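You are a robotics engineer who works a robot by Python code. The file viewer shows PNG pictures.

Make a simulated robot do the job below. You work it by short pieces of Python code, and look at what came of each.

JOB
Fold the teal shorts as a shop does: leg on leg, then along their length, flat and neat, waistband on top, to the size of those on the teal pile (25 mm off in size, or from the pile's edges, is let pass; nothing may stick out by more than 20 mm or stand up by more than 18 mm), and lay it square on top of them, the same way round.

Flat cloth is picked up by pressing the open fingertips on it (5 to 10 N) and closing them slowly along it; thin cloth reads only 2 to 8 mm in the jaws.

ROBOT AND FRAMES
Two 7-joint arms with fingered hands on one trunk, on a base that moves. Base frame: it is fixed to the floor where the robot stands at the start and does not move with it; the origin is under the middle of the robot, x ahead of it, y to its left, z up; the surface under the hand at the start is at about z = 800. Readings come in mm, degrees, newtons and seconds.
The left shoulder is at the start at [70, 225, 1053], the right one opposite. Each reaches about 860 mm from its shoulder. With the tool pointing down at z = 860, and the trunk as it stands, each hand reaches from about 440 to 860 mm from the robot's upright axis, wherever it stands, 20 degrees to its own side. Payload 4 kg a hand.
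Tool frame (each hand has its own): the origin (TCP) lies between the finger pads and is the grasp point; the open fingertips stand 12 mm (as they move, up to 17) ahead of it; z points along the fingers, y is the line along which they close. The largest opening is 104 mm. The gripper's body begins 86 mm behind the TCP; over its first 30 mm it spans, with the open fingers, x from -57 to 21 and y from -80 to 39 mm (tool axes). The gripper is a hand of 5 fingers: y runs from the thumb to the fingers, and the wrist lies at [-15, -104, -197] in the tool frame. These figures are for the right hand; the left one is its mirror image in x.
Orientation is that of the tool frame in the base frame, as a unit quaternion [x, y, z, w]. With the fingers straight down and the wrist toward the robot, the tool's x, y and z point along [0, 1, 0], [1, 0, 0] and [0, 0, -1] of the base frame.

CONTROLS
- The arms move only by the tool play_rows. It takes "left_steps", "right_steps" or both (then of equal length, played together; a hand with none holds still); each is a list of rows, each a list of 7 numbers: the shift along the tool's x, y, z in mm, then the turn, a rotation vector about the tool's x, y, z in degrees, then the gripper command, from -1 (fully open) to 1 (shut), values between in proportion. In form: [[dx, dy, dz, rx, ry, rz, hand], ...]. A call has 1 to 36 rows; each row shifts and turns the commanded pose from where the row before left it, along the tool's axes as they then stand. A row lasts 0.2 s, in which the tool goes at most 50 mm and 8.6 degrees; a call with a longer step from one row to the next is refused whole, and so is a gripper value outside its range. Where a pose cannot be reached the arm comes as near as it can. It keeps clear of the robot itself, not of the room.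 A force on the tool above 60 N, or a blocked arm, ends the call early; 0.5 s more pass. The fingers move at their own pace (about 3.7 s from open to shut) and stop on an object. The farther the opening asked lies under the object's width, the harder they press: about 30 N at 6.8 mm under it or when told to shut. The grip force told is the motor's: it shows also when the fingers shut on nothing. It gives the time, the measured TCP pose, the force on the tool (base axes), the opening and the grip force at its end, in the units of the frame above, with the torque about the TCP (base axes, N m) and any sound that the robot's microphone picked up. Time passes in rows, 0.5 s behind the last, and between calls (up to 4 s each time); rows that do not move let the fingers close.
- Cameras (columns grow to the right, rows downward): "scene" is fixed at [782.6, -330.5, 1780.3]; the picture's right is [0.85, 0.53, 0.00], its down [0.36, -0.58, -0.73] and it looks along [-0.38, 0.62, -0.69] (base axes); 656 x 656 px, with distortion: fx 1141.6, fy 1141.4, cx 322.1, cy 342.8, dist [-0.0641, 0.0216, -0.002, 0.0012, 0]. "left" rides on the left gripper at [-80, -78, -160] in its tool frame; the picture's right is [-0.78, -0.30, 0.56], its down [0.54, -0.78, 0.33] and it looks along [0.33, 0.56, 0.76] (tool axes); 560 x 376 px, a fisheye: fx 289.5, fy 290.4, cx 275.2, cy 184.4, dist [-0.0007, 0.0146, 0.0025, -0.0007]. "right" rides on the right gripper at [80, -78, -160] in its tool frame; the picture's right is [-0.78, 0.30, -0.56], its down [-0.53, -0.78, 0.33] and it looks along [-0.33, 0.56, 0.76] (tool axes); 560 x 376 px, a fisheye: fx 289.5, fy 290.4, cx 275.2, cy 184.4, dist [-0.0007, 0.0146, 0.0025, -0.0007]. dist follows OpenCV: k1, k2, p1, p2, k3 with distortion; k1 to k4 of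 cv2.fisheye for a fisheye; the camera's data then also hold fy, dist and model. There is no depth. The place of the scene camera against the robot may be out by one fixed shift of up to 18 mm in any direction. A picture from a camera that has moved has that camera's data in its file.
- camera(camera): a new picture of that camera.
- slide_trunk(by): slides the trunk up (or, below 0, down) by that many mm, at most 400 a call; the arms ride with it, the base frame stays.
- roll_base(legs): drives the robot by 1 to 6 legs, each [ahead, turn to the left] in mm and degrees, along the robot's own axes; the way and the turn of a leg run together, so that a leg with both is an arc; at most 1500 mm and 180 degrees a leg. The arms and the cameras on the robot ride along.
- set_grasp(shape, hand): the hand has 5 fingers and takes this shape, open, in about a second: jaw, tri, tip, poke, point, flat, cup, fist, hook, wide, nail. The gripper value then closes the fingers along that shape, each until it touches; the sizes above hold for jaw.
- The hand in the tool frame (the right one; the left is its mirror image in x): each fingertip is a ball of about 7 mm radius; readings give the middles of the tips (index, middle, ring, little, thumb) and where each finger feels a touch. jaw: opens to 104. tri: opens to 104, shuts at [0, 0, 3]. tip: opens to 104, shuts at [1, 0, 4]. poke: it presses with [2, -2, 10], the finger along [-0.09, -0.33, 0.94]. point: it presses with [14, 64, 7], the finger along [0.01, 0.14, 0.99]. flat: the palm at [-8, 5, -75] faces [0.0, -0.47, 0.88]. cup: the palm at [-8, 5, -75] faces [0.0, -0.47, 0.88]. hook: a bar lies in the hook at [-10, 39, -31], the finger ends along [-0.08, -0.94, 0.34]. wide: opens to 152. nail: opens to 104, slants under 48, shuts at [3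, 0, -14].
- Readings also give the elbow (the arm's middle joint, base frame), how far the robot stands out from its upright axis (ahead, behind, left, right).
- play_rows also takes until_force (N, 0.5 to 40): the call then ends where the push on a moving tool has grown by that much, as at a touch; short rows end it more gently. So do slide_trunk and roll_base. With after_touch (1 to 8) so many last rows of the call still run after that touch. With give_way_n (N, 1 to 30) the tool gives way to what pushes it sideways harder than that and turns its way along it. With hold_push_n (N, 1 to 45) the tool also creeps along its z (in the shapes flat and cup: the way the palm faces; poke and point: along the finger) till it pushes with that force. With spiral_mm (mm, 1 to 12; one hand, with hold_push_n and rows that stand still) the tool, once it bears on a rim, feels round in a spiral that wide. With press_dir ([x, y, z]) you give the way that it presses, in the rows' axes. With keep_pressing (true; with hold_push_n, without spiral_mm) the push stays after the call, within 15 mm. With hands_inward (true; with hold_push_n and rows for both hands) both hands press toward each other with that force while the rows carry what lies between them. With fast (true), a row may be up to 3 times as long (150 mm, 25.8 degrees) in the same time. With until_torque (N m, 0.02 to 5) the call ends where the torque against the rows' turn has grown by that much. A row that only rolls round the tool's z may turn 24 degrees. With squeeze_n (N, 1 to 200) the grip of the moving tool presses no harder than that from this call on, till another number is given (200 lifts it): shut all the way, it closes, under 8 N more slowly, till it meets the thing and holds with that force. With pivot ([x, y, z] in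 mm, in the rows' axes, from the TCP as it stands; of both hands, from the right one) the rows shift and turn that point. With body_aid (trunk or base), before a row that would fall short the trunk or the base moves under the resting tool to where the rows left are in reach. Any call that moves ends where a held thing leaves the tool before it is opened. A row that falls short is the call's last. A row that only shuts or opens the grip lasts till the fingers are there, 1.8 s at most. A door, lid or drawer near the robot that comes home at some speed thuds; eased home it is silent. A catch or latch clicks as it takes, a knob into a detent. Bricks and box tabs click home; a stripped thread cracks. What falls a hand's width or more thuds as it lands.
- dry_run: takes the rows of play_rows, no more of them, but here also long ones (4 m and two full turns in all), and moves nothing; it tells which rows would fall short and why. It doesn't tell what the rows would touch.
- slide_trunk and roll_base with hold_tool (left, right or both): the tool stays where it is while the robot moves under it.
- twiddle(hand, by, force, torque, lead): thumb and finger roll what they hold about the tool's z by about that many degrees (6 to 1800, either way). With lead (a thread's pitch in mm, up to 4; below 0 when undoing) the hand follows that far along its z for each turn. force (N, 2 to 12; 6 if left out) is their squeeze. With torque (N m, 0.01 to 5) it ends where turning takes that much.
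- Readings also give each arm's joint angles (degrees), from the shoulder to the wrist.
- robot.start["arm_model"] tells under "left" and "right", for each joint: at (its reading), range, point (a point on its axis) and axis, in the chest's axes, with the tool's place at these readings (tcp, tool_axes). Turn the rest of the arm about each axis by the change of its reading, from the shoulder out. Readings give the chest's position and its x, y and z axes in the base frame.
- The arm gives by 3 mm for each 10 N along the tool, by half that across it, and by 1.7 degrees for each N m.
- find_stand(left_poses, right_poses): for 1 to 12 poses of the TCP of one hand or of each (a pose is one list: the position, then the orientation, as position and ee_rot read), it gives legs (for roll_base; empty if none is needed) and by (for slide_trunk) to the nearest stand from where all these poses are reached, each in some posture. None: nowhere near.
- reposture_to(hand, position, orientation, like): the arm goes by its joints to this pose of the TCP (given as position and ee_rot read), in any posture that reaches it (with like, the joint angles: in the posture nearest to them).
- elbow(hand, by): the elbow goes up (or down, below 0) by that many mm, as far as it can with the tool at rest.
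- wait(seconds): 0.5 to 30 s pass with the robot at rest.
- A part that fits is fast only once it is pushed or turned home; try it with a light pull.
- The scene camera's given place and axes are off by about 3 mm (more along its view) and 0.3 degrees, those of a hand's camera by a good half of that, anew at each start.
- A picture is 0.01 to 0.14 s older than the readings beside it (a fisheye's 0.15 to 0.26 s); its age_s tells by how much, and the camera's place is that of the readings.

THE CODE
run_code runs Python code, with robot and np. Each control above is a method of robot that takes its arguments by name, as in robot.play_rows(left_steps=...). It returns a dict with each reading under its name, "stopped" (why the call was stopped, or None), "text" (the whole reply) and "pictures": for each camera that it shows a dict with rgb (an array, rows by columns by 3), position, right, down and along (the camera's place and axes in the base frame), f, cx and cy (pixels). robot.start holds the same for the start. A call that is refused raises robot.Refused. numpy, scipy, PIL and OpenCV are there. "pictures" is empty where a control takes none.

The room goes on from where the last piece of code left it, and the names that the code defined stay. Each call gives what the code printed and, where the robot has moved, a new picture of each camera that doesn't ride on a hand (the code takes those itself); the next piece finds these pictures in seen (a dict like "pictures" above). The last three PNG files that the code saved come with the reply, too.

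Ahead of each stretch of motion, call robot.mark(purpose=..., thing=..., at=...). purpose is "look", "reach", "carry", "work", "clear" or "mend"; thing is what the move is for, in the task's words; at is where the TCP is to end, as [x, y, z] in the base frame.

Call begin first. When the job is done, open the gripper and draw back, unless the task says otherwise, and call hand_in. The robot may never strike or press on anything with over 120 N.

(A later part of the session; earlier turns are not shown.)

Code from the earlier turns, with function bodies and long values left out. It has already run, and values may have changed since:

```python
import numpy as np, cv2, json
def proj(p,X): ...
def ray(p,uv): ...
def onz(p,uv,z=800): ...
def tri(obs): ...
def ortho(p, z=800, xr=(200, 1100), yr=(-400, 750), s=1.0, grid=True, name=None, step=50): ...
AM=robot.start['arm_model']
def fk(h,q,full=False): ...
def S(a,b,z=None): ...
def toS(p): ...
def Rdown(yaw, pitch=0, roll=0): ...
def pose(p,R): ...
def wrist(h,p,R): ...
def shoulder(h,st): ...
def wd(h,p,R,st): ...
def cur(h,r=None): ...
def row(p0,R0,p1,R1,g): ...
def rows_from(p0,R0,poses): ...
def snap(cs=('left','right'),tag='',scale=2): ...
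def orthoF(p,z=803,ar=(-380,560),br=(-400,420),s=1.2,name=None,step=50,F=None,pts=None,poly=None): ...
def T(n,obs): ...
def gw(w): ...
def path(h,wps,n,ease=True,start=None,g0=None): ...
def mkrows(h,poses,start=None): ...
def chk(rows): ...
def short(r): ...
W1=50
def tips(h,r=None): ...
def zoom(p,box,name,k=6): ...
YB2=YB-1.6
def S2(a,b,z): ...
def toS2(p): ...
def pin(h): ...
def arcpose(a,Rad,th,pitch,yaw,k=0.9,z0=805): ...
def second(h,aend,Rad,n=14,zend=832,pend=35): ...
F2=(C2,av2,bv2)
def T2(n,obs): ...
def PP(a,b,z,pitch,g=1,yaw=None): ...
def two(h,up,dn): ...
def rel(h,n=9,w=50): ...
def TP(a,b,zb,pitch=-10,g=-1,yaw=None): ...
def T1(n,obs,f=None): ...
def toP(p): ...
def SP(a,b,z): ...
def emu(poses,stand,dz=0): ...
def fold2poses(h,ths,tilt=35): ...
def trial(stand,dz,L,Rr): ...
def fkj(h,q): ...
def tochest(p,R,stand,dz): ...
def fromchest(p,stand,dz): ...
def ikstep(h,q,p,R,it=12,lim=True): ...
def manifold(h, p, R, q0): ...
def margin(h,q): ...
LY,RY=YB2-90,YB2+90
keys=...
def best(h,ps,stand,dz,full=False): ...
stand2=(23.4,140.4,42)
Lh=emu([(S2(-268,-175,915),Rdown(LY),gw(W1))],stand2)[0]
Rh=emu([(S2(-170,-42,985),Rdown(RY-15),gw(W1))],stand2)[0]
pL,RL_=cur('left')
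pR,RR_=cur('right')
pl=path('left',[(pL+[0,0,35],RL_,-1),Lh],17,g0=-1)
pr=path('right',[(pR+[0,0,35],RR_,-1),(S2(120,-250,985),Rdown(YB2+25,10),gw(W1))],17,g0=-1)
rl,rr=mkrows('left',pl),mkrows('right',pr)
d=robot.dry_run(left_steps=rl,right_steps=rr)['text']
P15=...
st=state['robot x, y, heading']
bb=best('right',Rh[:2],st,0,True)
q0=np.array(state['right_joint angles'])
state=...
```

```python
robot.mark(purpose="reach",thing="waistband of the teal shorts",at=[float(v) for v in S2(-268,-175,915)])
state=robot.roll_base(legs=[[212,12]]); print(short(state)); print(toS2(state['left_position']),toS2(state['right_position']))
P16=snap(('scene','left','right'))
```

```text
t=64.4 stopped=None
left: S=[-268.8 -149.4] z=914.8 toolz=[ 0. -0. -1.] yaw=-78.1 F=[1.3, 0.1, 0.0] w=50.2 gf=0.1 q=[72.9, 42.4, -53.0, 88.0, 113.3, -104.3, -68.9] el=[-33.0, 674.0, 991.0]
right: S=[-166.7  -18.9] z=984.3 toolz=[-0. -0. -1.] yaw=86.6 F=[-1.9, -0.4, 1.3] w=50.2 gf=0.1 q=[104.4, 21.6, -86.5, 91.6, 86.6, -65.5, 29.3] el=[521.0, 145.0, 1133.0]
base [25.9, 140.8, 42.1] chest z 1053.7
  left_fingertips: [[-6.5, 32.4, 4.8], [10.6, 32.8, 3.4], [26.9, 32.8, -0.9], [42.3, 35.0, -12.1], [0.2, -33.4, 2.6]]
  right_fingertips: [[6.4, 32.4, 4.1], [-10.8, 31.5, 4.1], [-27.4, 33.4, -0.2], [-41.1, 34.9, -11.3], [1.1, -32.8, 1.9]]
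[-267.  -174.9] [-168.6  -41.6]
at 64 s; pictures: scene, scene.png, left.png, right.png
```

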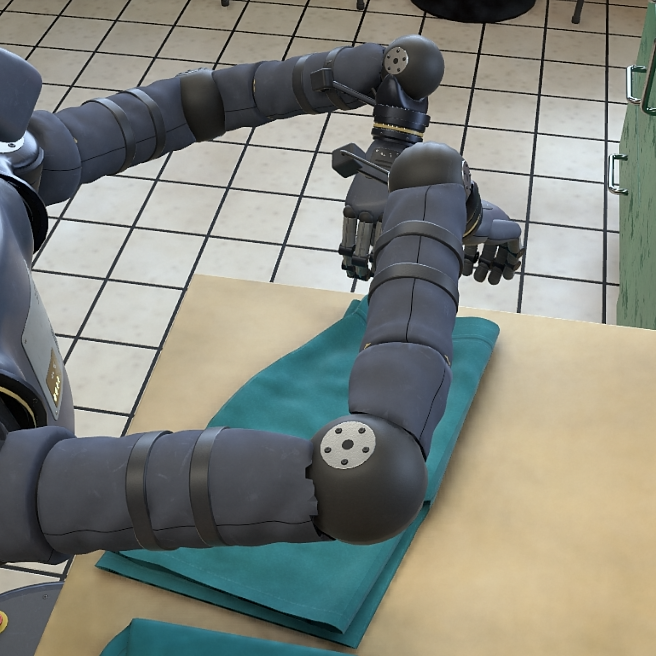

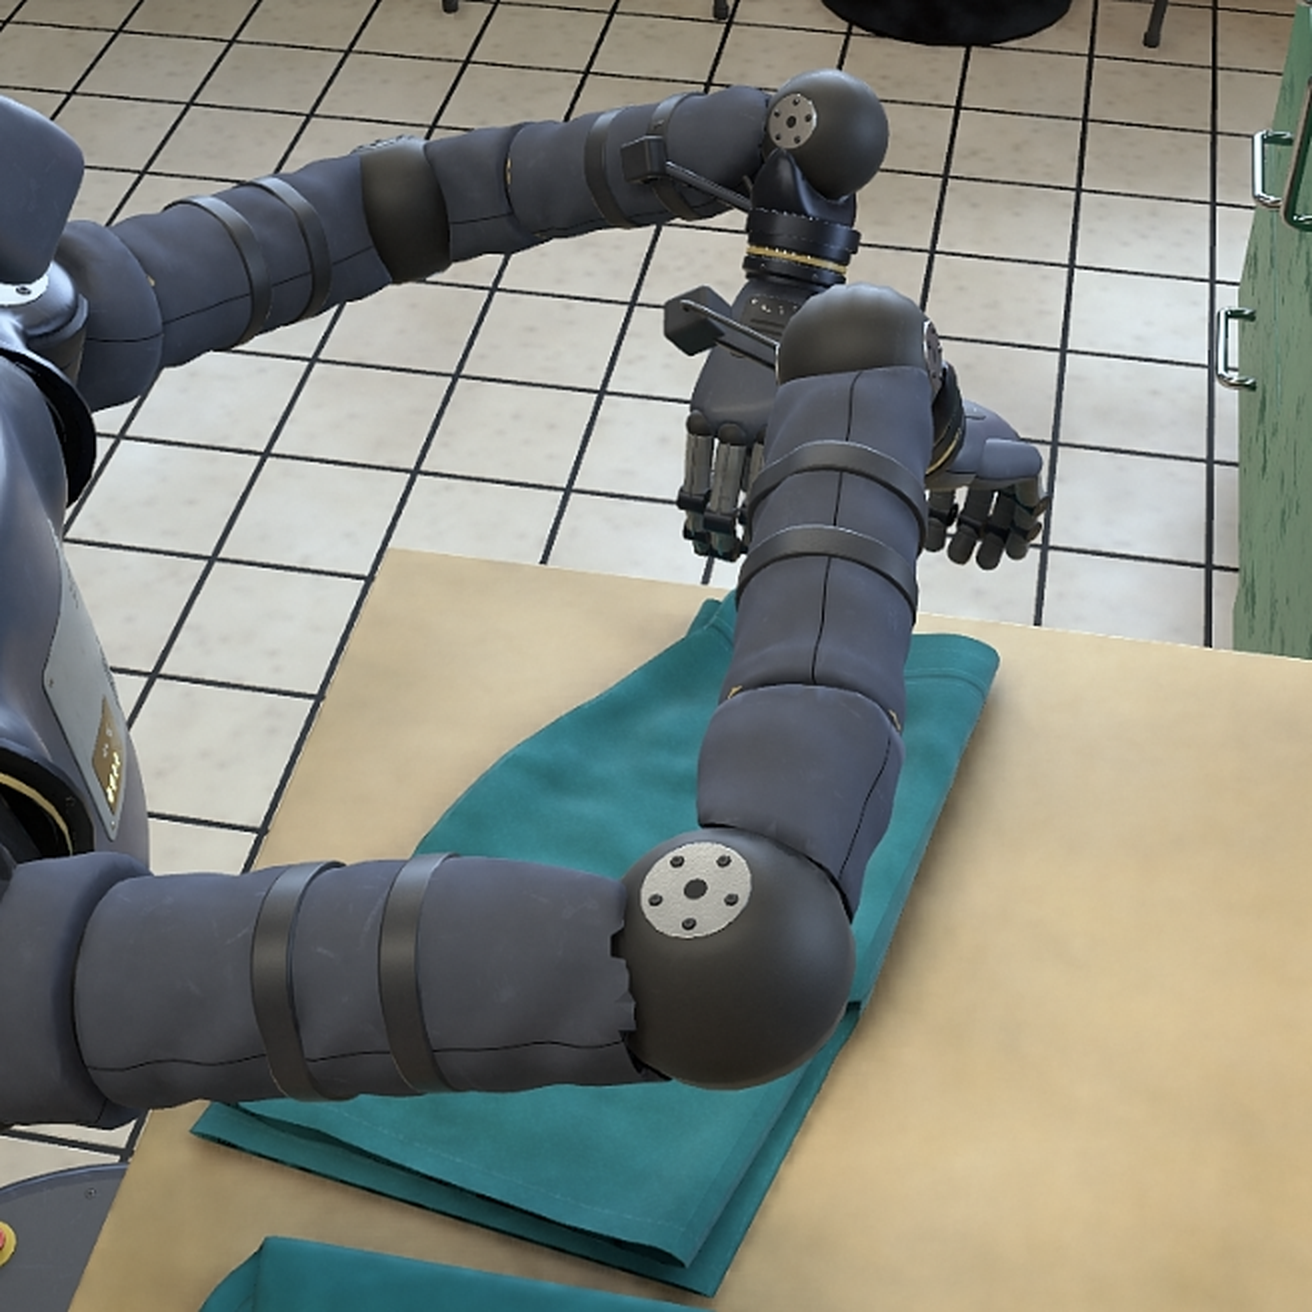

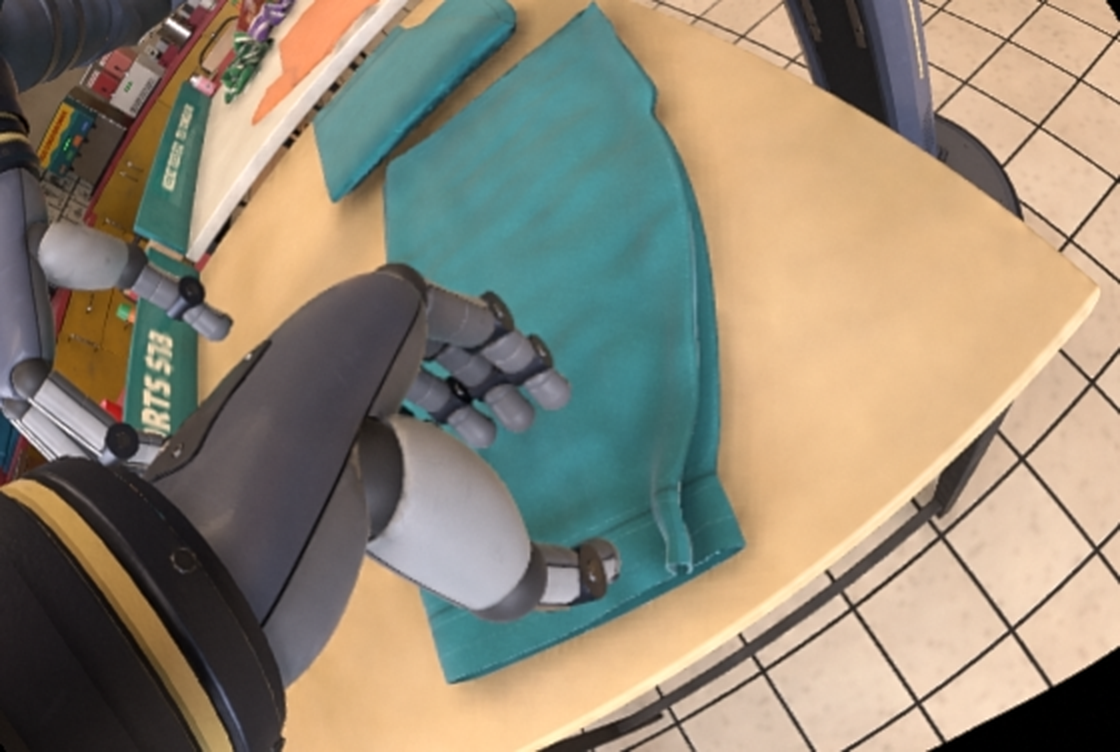

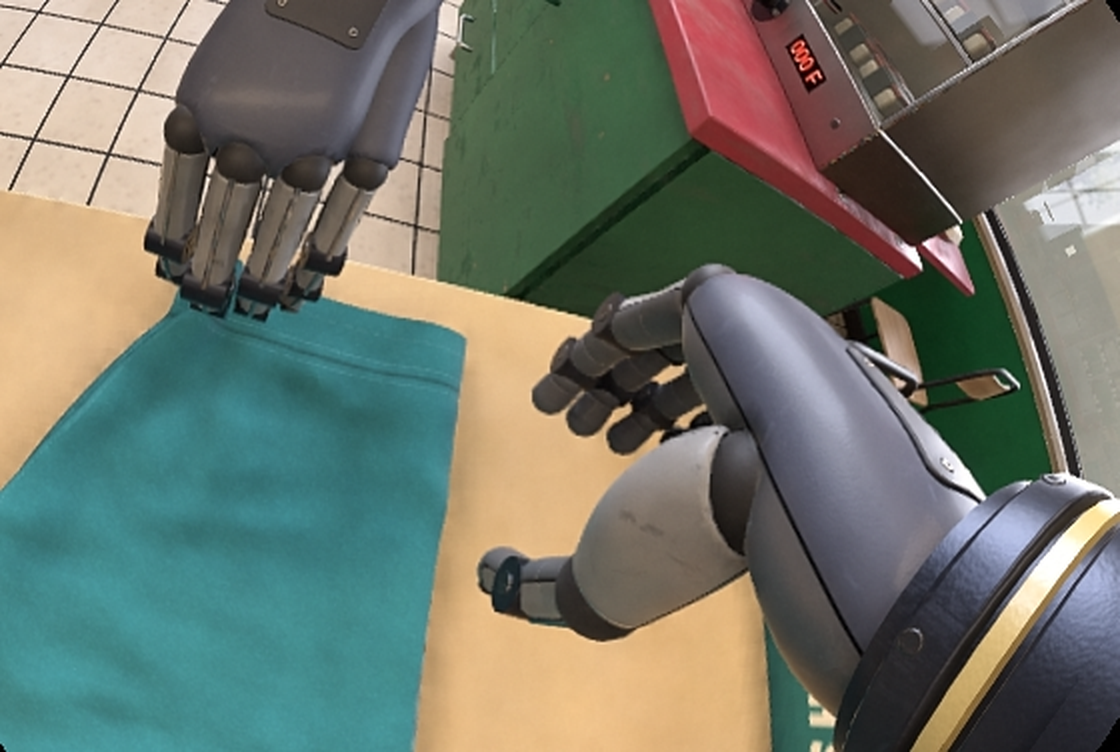

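```python
T2('low near corner',[(P16['left'],(745,545)),(P15['scene'],(706,601))])
T2('upper near corner top',[(P16['left'],(683,570)),(P15['scene'],(744,585))])
T2('far corner',[(P16['left'],(447,681)),(P16['scene'],(999,655)),(P16['right'],(466,341))])
T2('hem upper outer',[(P15['scene'],(201,1085)),(P15['right'],(342,703))])
T2('hem lower outer',[(P15['scene'],(190,1133)),(P15['right'],(359,730))])
T2('hem upper inner',[(P15['scene'],(689,1265)),(P15['right'],(596,462))])
orthoF(P16['left'],z=808,ar=(-350,-170),br=(-260,30),s=4,name='a.png',F=F2,step=20)
orthoF(P15['scene'],z=812,ar=(-340,260),br=(-360,60),s=2,name='b.png',F=F2,step=20)
zoom(P16['left'],(200,220,400,360),'c.png',6)
```

```text
low near corner [229.8 630.4 809.4] [-295.1 -197.9] [0.1, 0.1]
upper near corner top [254.4 636.4 830. ] [-295.8 -172.6] [0.5, 0.5]
far corner [414.6 674.7 818.2] [-299.7   -8. ] [1.7, 1.2, 1.9]
hem upper outer [211.3 156.  821. ] [ 164.9 -315.4] [3.2, 3.2]
hem lower outer [216.  136.2 804.8] [ 185.2 -315. ] [2.0, 2.0]
hem upper inner [478.3 199.1 816.8] [178.8 -45.4] [0.8, 0.8]
at 64 s; pictures: a.png, b.png, c.png
```

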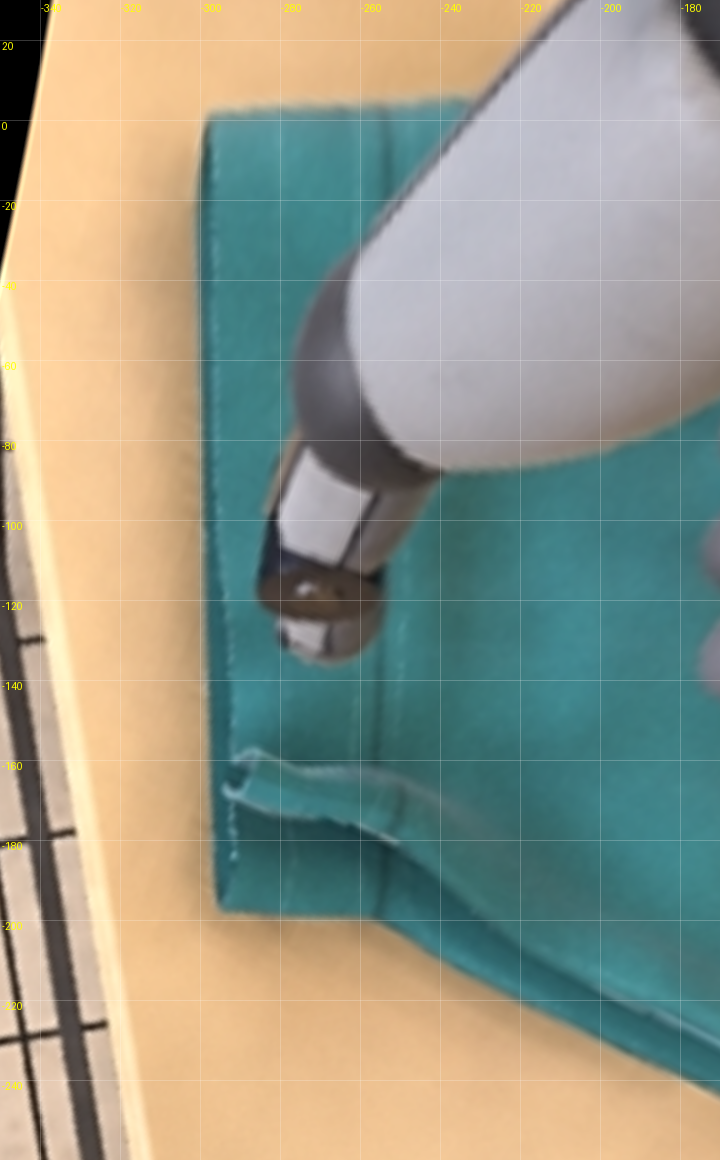

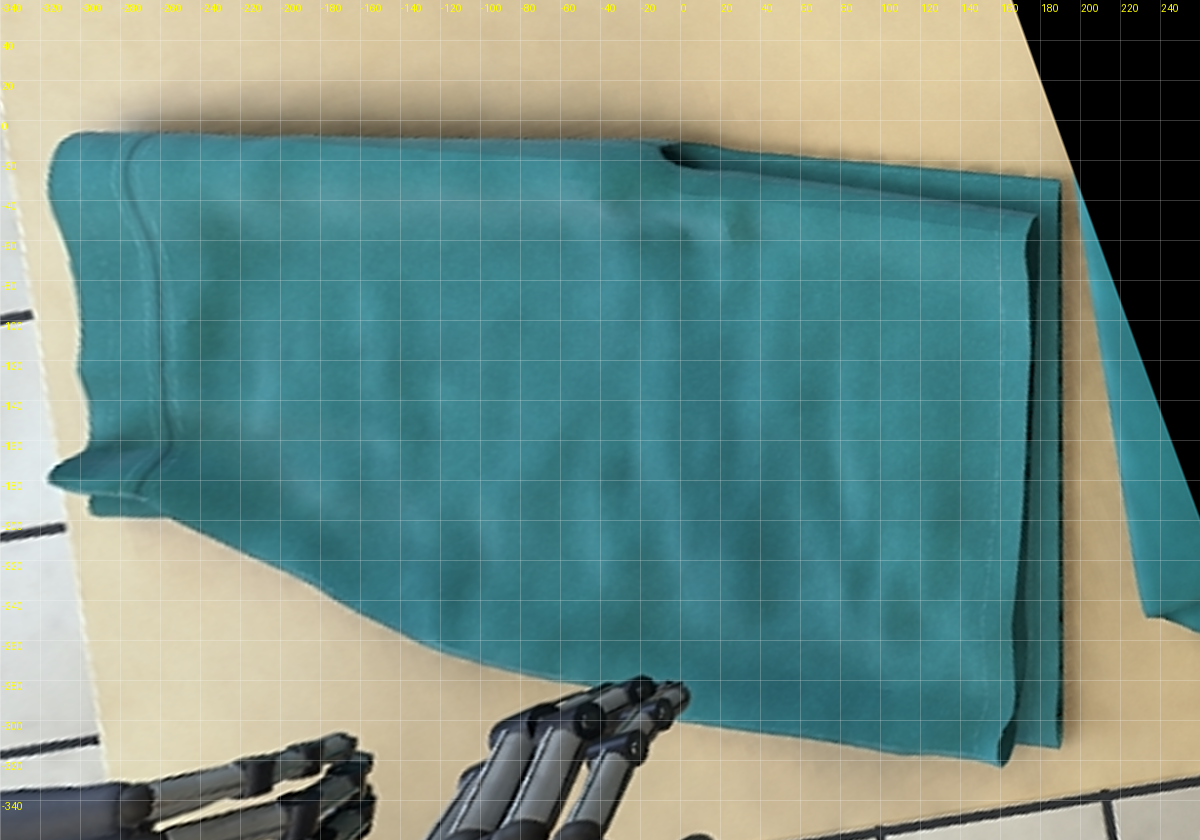

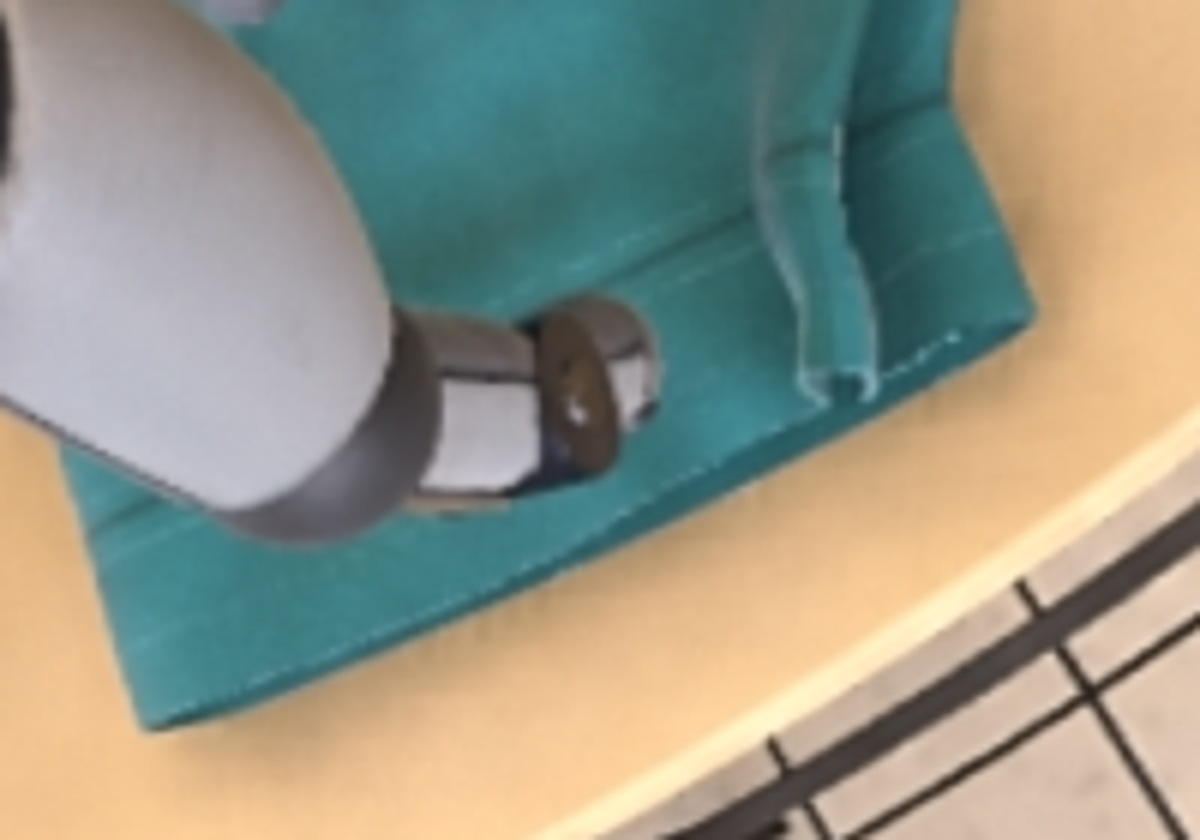

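```python
W2=53
gl=(S2(-272,-148,816),Rdown(LY,2),gw(W2)); gr=(S2(-273,-34,816),Rdown(RY,-0.5),gw(W2))
pl=path('left',[(S2(-271,-152,860),Rdown(LY,2),gw(W2)),gl],12)
pr=path('right',[(S2(-255,-35,900),Rdown(RY-3),gw(W2)),(S2(-273,-34,850),gr[1],gw(W2)),gr],12)
rl,rr=mkrows('left',pl),mkrows('right',pr); print(chk(rl),chk(rr))
def fold2path(h,b,n=16,th1=90,a_f=-60,Rad=215):
    out=[]
    for th in np.linspace(0,th1,n+1)[1:]:
        t=np.radians(th); x=th/180
        out.append((S2(a_f-Rad*np.cos(t),b,815+0.9*Rad*np.sin(t)),Rdown(LY,-30*x) if h=='left' else Rdown(RY,30*x),1))
    return out
d=robot.dry_run(left_steps=mkrows('left',pl+fold2path('left',-148,8)),right_steps=mkrows('right',pr+fold2path('right',-34,8)))['text']; print(d)
```

```text
(np.float64(10.4), np.float64(0.3)) (np.float64(21.4), np.float64(2.1))
every row is in reach
left fingertips at the last pose, as now bent (base frame): [[328.0, 379.0, 997.0], [344.0, 383.0, 997.0], [360.0, 384.0, 1000.0], [376.0, 382.0, 1012.0], [320.0, 442.0, 1015.0]]
right fingertips at the last pose, as now bent (base frame): [[426.0, 464.0, 1014.0], [443.0, 467.0, 1014.0], [460.0, 471.0, 1018.0], [474.0, 472.0, 1030.0], [446.0, 403.0, 998.0]]
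at 64 s; pictures: scene
```

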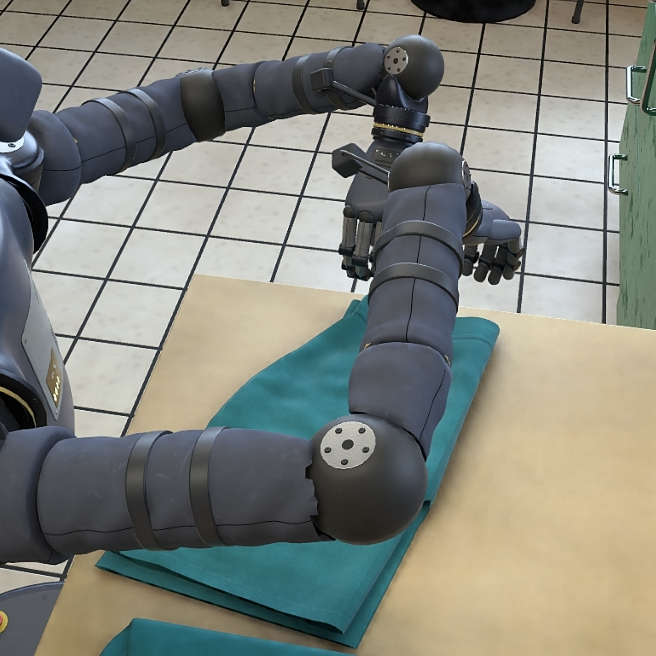

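```python
robot.mark(purpose="reach",thing="waistband of the teal shorts",at=[float(v) for v in gr[0]])
state=robot.play_rows(left_steps=rl,right_steps=rr); print(short(state))
if state['stopped'] is None:
    g=gw(W2); hold=[[0,0,2,0,0,0,g]]+[[0,0,0,0,0,0,g]]*5
    state=robot.play_rows(left_steps=hold,right_steps=hold,hold_push_n=7); print(short(state))
print([ (toS2(t),round(t[2])) for t in tips('left')]); print([ (toS2(t),round(t[2])) for t in tips('right')])
P17=snap(('left','right'))
```

```text
t=67.3 stopped=None
left: S=[-272.3 -123.1] z=816.9 toolz=[ 0.01 -0.03 -1.  ] yaw=-78.1 F=[0.3, 0.0, 0.6] w=52.1 gf=0.1 q=[64.4, 38.8, -55.4, 80.4, 106.2, -98.6, -79.6] el=[-22.0, 661.0, 948.0]
right: S=[-270.4   -8.8] z=817.0 toolz=[ 0.   -0.01 -1.  ] yaw=102.1 F=[-0.1, 0.0, 2.4] w=52.4 gf=0.0 q=[85.3, 3.8, -89.2, 63.3, 86.0, -51.7, -0.8] el=[473.0, 237.0, 1026.0]
base [26.0, 140.8, 42.2] chest z 1052.8
  left_fingertips: [[-6.4, 32.7, 3.5], [10.7, 33.4, 3.5], [26.8, 34.1, -0.4], [42.6, 36.0, -11.9], [-0.4, -34.9, 2.8]]
  right_fingertips: [[6.2, 32.6, 4.0], [-11.8, 33.3, 4.3], [-28.3, 34.2, 0.1], [-43.1, 36.1, -12.1], [-0.7, -34.3, 2.6]]
  left joints allow a turn about the tool's z of: [90.0, -210.0]
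  right joints allow a turn about the tool's z of: [90.0, -40.0]
t=69.0 stopped=None
left: S=[-272.1 -123.3] z=814.1 toolz=[ 0.01 -0.04 -1.  ] yaw=-77.9 F=[-0.4, 1.9, 8.1] w=51.7 gf=0.0 q=[63.9, 38.8, -55.2, 80.0, 106.3, -98.3, -80.2] el=[-23.0, 661.0, 946.1]
right: S=[-270.2   -9.7] z=814.8 toolz=[ 0.01 -0.01 -1.  ] yaw=102.2 F=[0.7, 0.3, 6.0] w=52.4 gf=0.0 q=[85.0, 3.6, -89.3, 63.0, 85.9, -51.7, -0.9] el=[472.0, 238.0, 1025.0]
base [25.9, 140.8, 42.2] chest z 1052.8
  left_fingertips: [[-6.4, 32.7, 3.5], [10.7, 33.4, 3.5], [26.8, 34.1, -0.4], [42.6, 36.0, -11.9], [-0.4, -34.9, 2.8]]
  right_fingertips: [[6.2, 32.6, 4.0], [-11.8, 33.3, 4.3], [-28.3, 34.2, 0.1], [-43.1, 36.1, -12.1], [-1.2, -34.3, 3.3]]
  left joints allow a turn about the tool's z of: [90.0, -210.0]
  right joints allow a turn about the tool's z of: [90.0, -40.0]
[(array([-238.3, -155.3]), 812), (array([-237.6, -138.2]), 812), (array([-237. , -122.1]), 816), (array([-235.5, -106.4]), 828), (array([-305.8, -149.2]), 810)]
[(array([-304.9,  -41.5]), 810), (array([-305.6,  -23.5]), 810), (array([-306.5,   -7. ]), 814), (array([-308.6,    7.7]), 827), (array([-238.,  -34.]), 812)]
at 69 s; pictures: scene, left.png, right.png
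```

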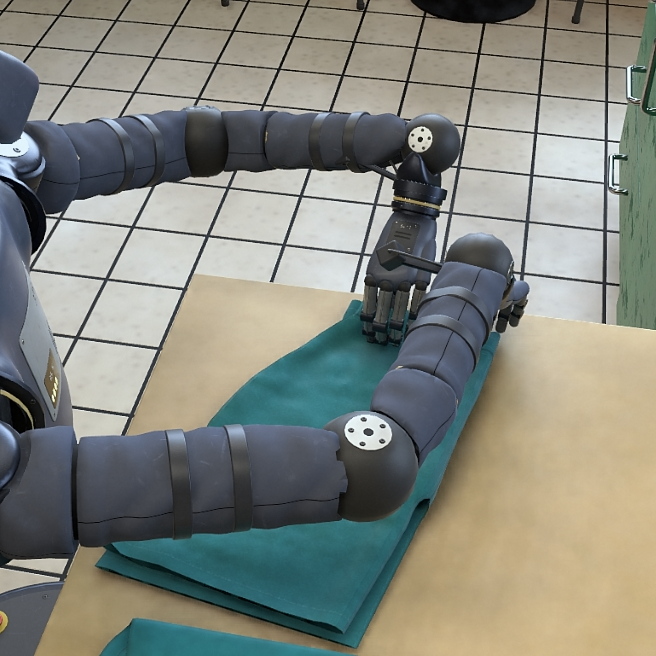

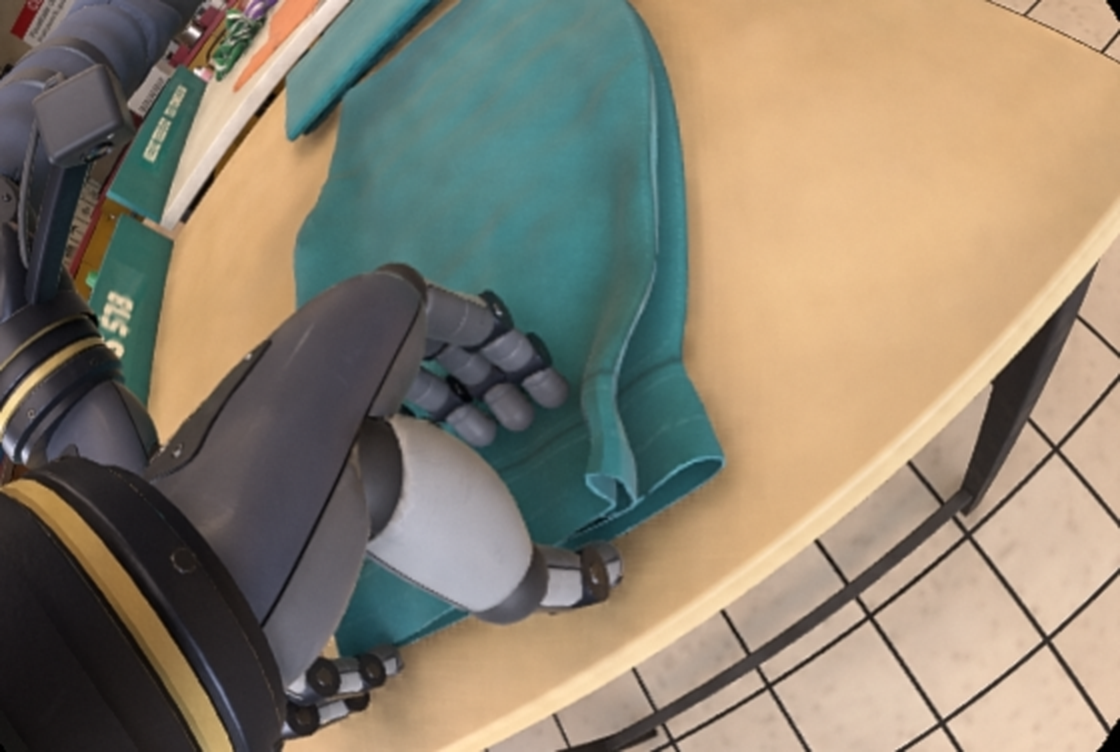

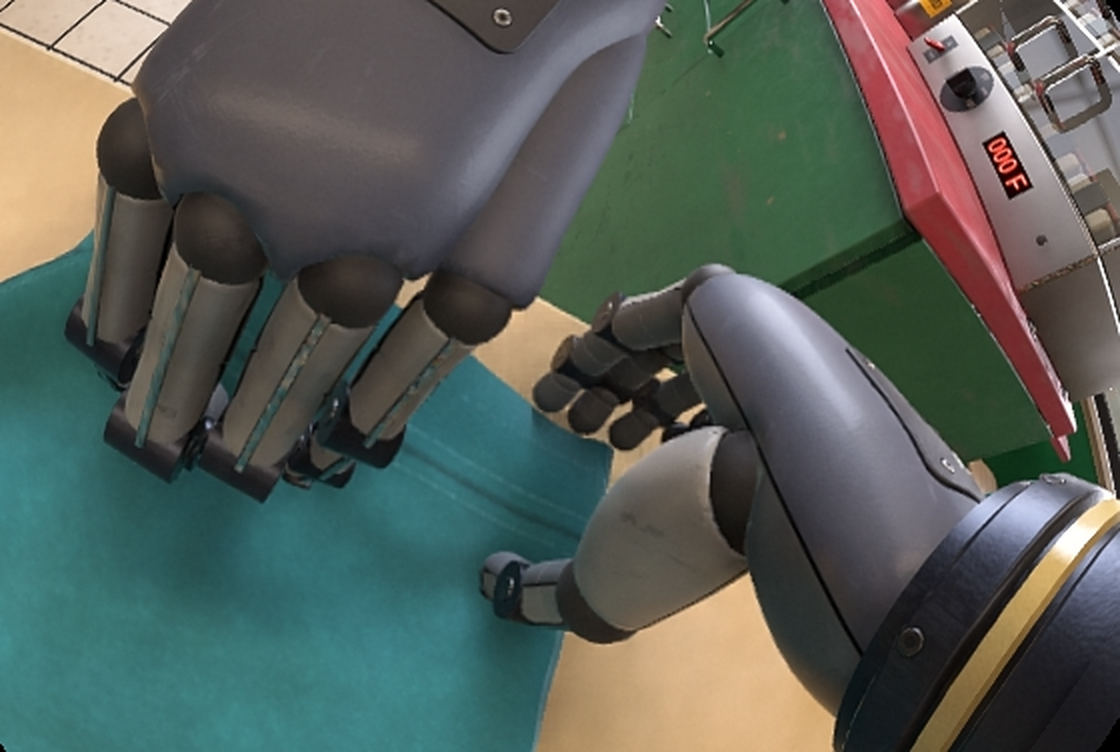

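```python
g=gw(W2); ws=[49,45,41,37,33,29,25,21,17,13,8,3,0]
def closing(rx): return [[0,0,0.8,rx,0,0,g],[0,0,0,0,0,0,g],[0,0,0,0,0,0,g]]+[[0,0,0,0,0,0.001,gw(w)] for w in ws]+[[0,0,0,0,0,0,1]]*2
def closing(rx): return [[0,0,0.8,rx,0,0,g],[0,0,0,0,0,0,g],[0,0,0,0,0,0,g]]+[[0,0,0,0,0,0,gw(w)] for w in ws]+[[0,0,0,0,0,0,1]]*2
robot.mark(purpose="work",thing="waistband of the teal shorts",at=[float(v) for v in state['right_position']])
state=robot.play_rows(left_steps=closing(-1.7),right_steps=closing(1.7),hold_push_n=7); print(short(state))
P18=snap(('scene','left','right'))
```

```text
t=75.3 stopped=None
left: S=[-270.4 -122.2] z=814.0 toolz=[ 0.02 -0.06 -1.  ] yaw=-78.0 F=[1.9, -1.6, 6.0] w=10.3 gf=29.7 q=[63.4, 38.5, -54.6, 78.9, 107.4, -98.5, -81.0] el=[-22.0, 660.0, 943.0]
right: S=[-270.5  -11.4] z=814.7 toolz=[ 0.01 -0.03 -1.  ] yaw=102.4 F=[-0.4, -0.5, 7.5] w=8.7 gf=30.2 q=[85.3, 2.5, -89.3, 61.5, 86.3, -53.3, -1.6] el=[467.0, 243.0, 1026.0]
base [25.9, 140.8, 42.2] chest z 1052.7
  left_fingertips: [[-8.3, 13.3, 3.9], [11.5, 12.4, 2.5], [28.5, 10.1, 0.7], [42.2, 10.7, -12.7], [-1.0, -1.8, -0.8]]
  right_fingertips: [[2.4, 12.2, 3.2], [-10.9, 10.5, 2.8], [-29.3, 9.2, 1.3], [-43.4, 8.7, -12.7], [0.8, -1.2, -1.5]]
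  left joints allow a turn about the tool's z of: [90.0, -210.0]
  right joints allow a turn about the tool's z of: [90.0, -40.0]
at 75 s; pictures: scene, scene.png, left.png, right.png
```

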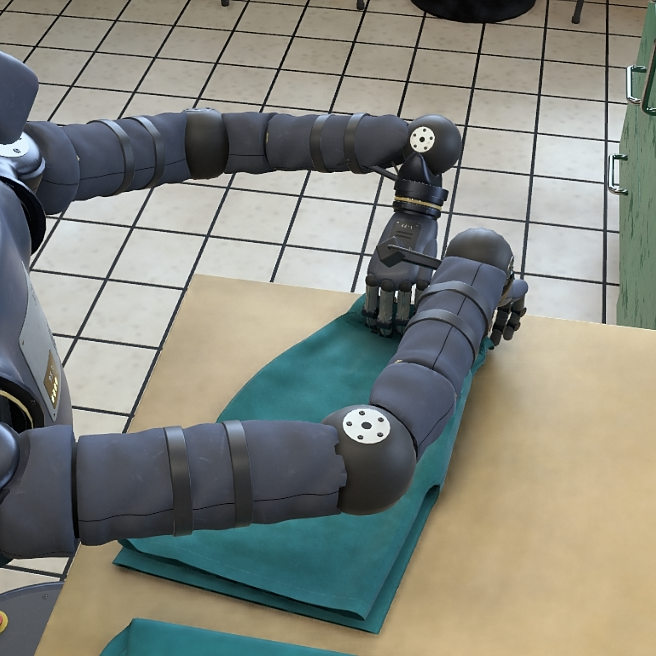

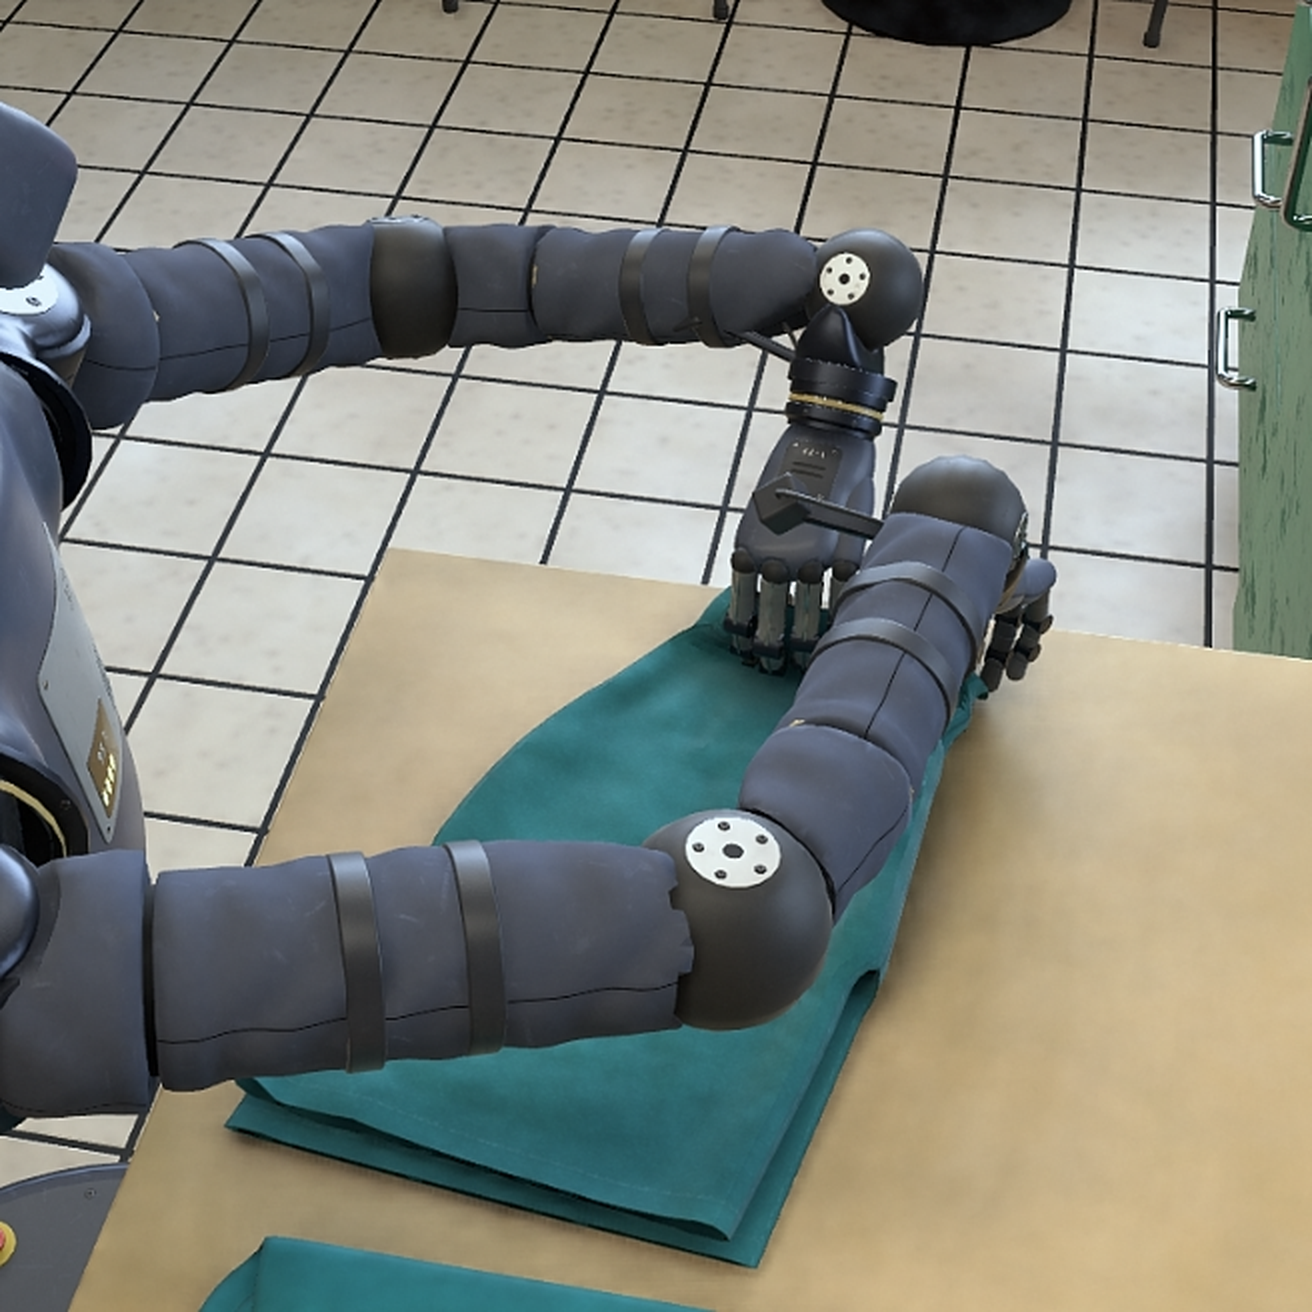

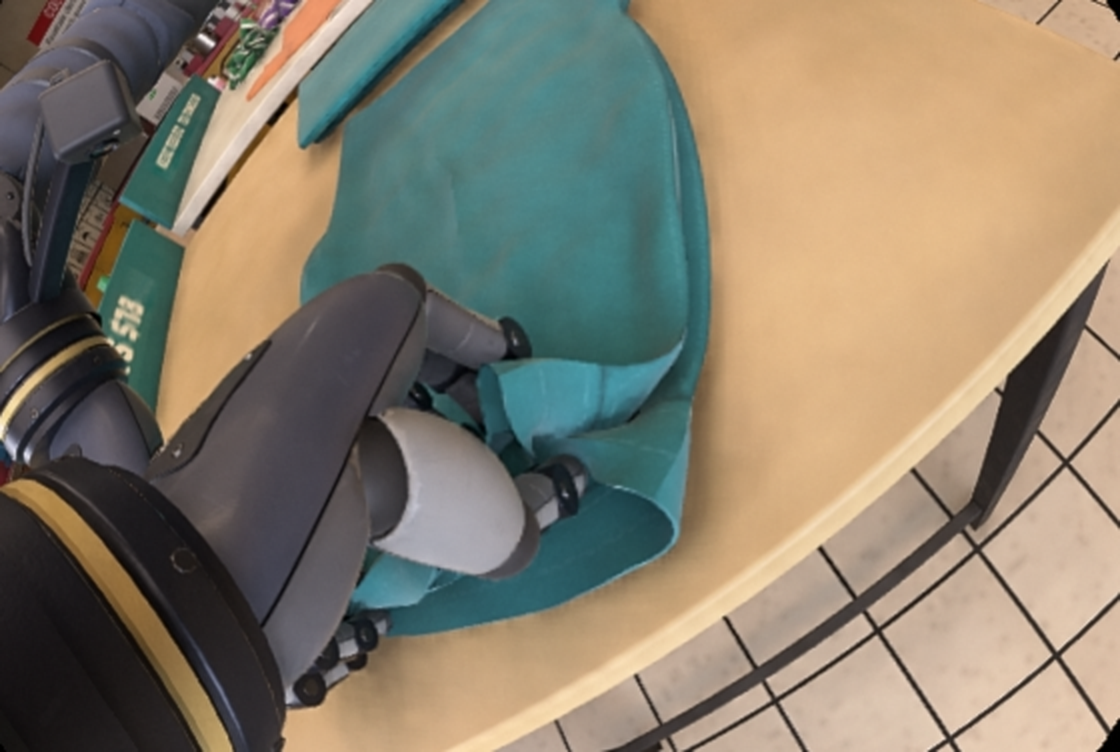

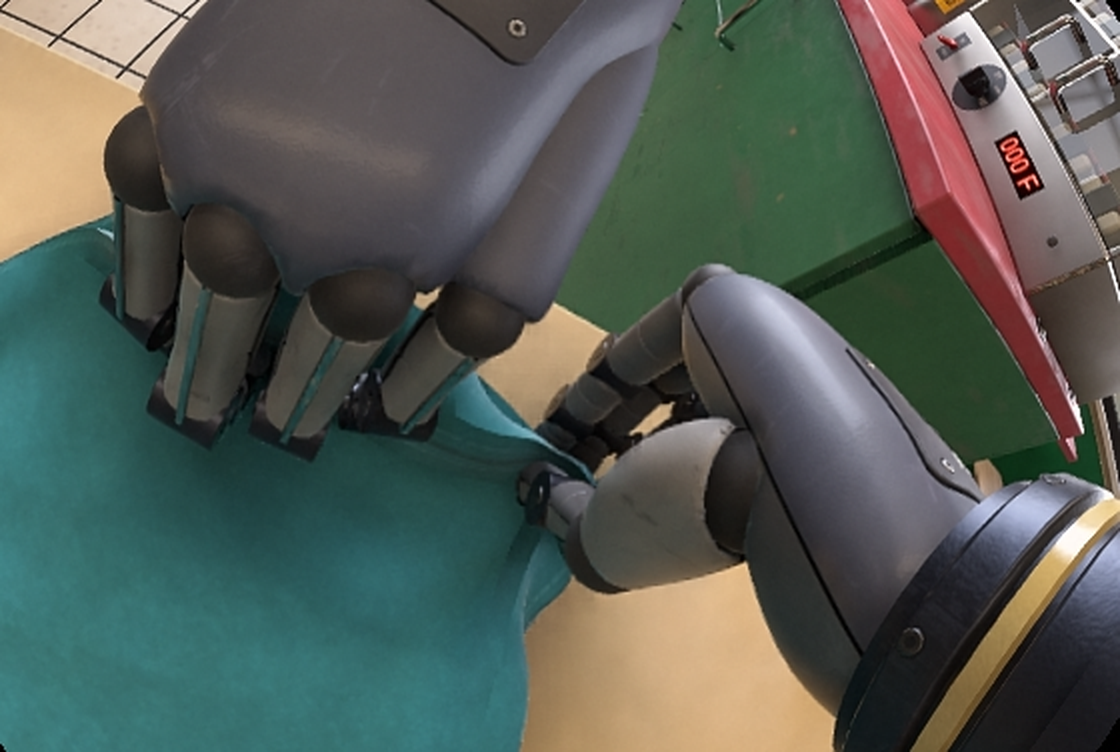

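```python
zoom(P18['left'],(140,140,380,360),'a.png',5); zoom(P18['right'],(180,150,340,330),'b.png',6)
orthoF(P18['scene'],z=806,ar=(-360,260),br=(-360,60),s=2,name='c.png',F=F2,step=20)
```

```text
at 75 s; pictures: a.png, b.png, c.png
```

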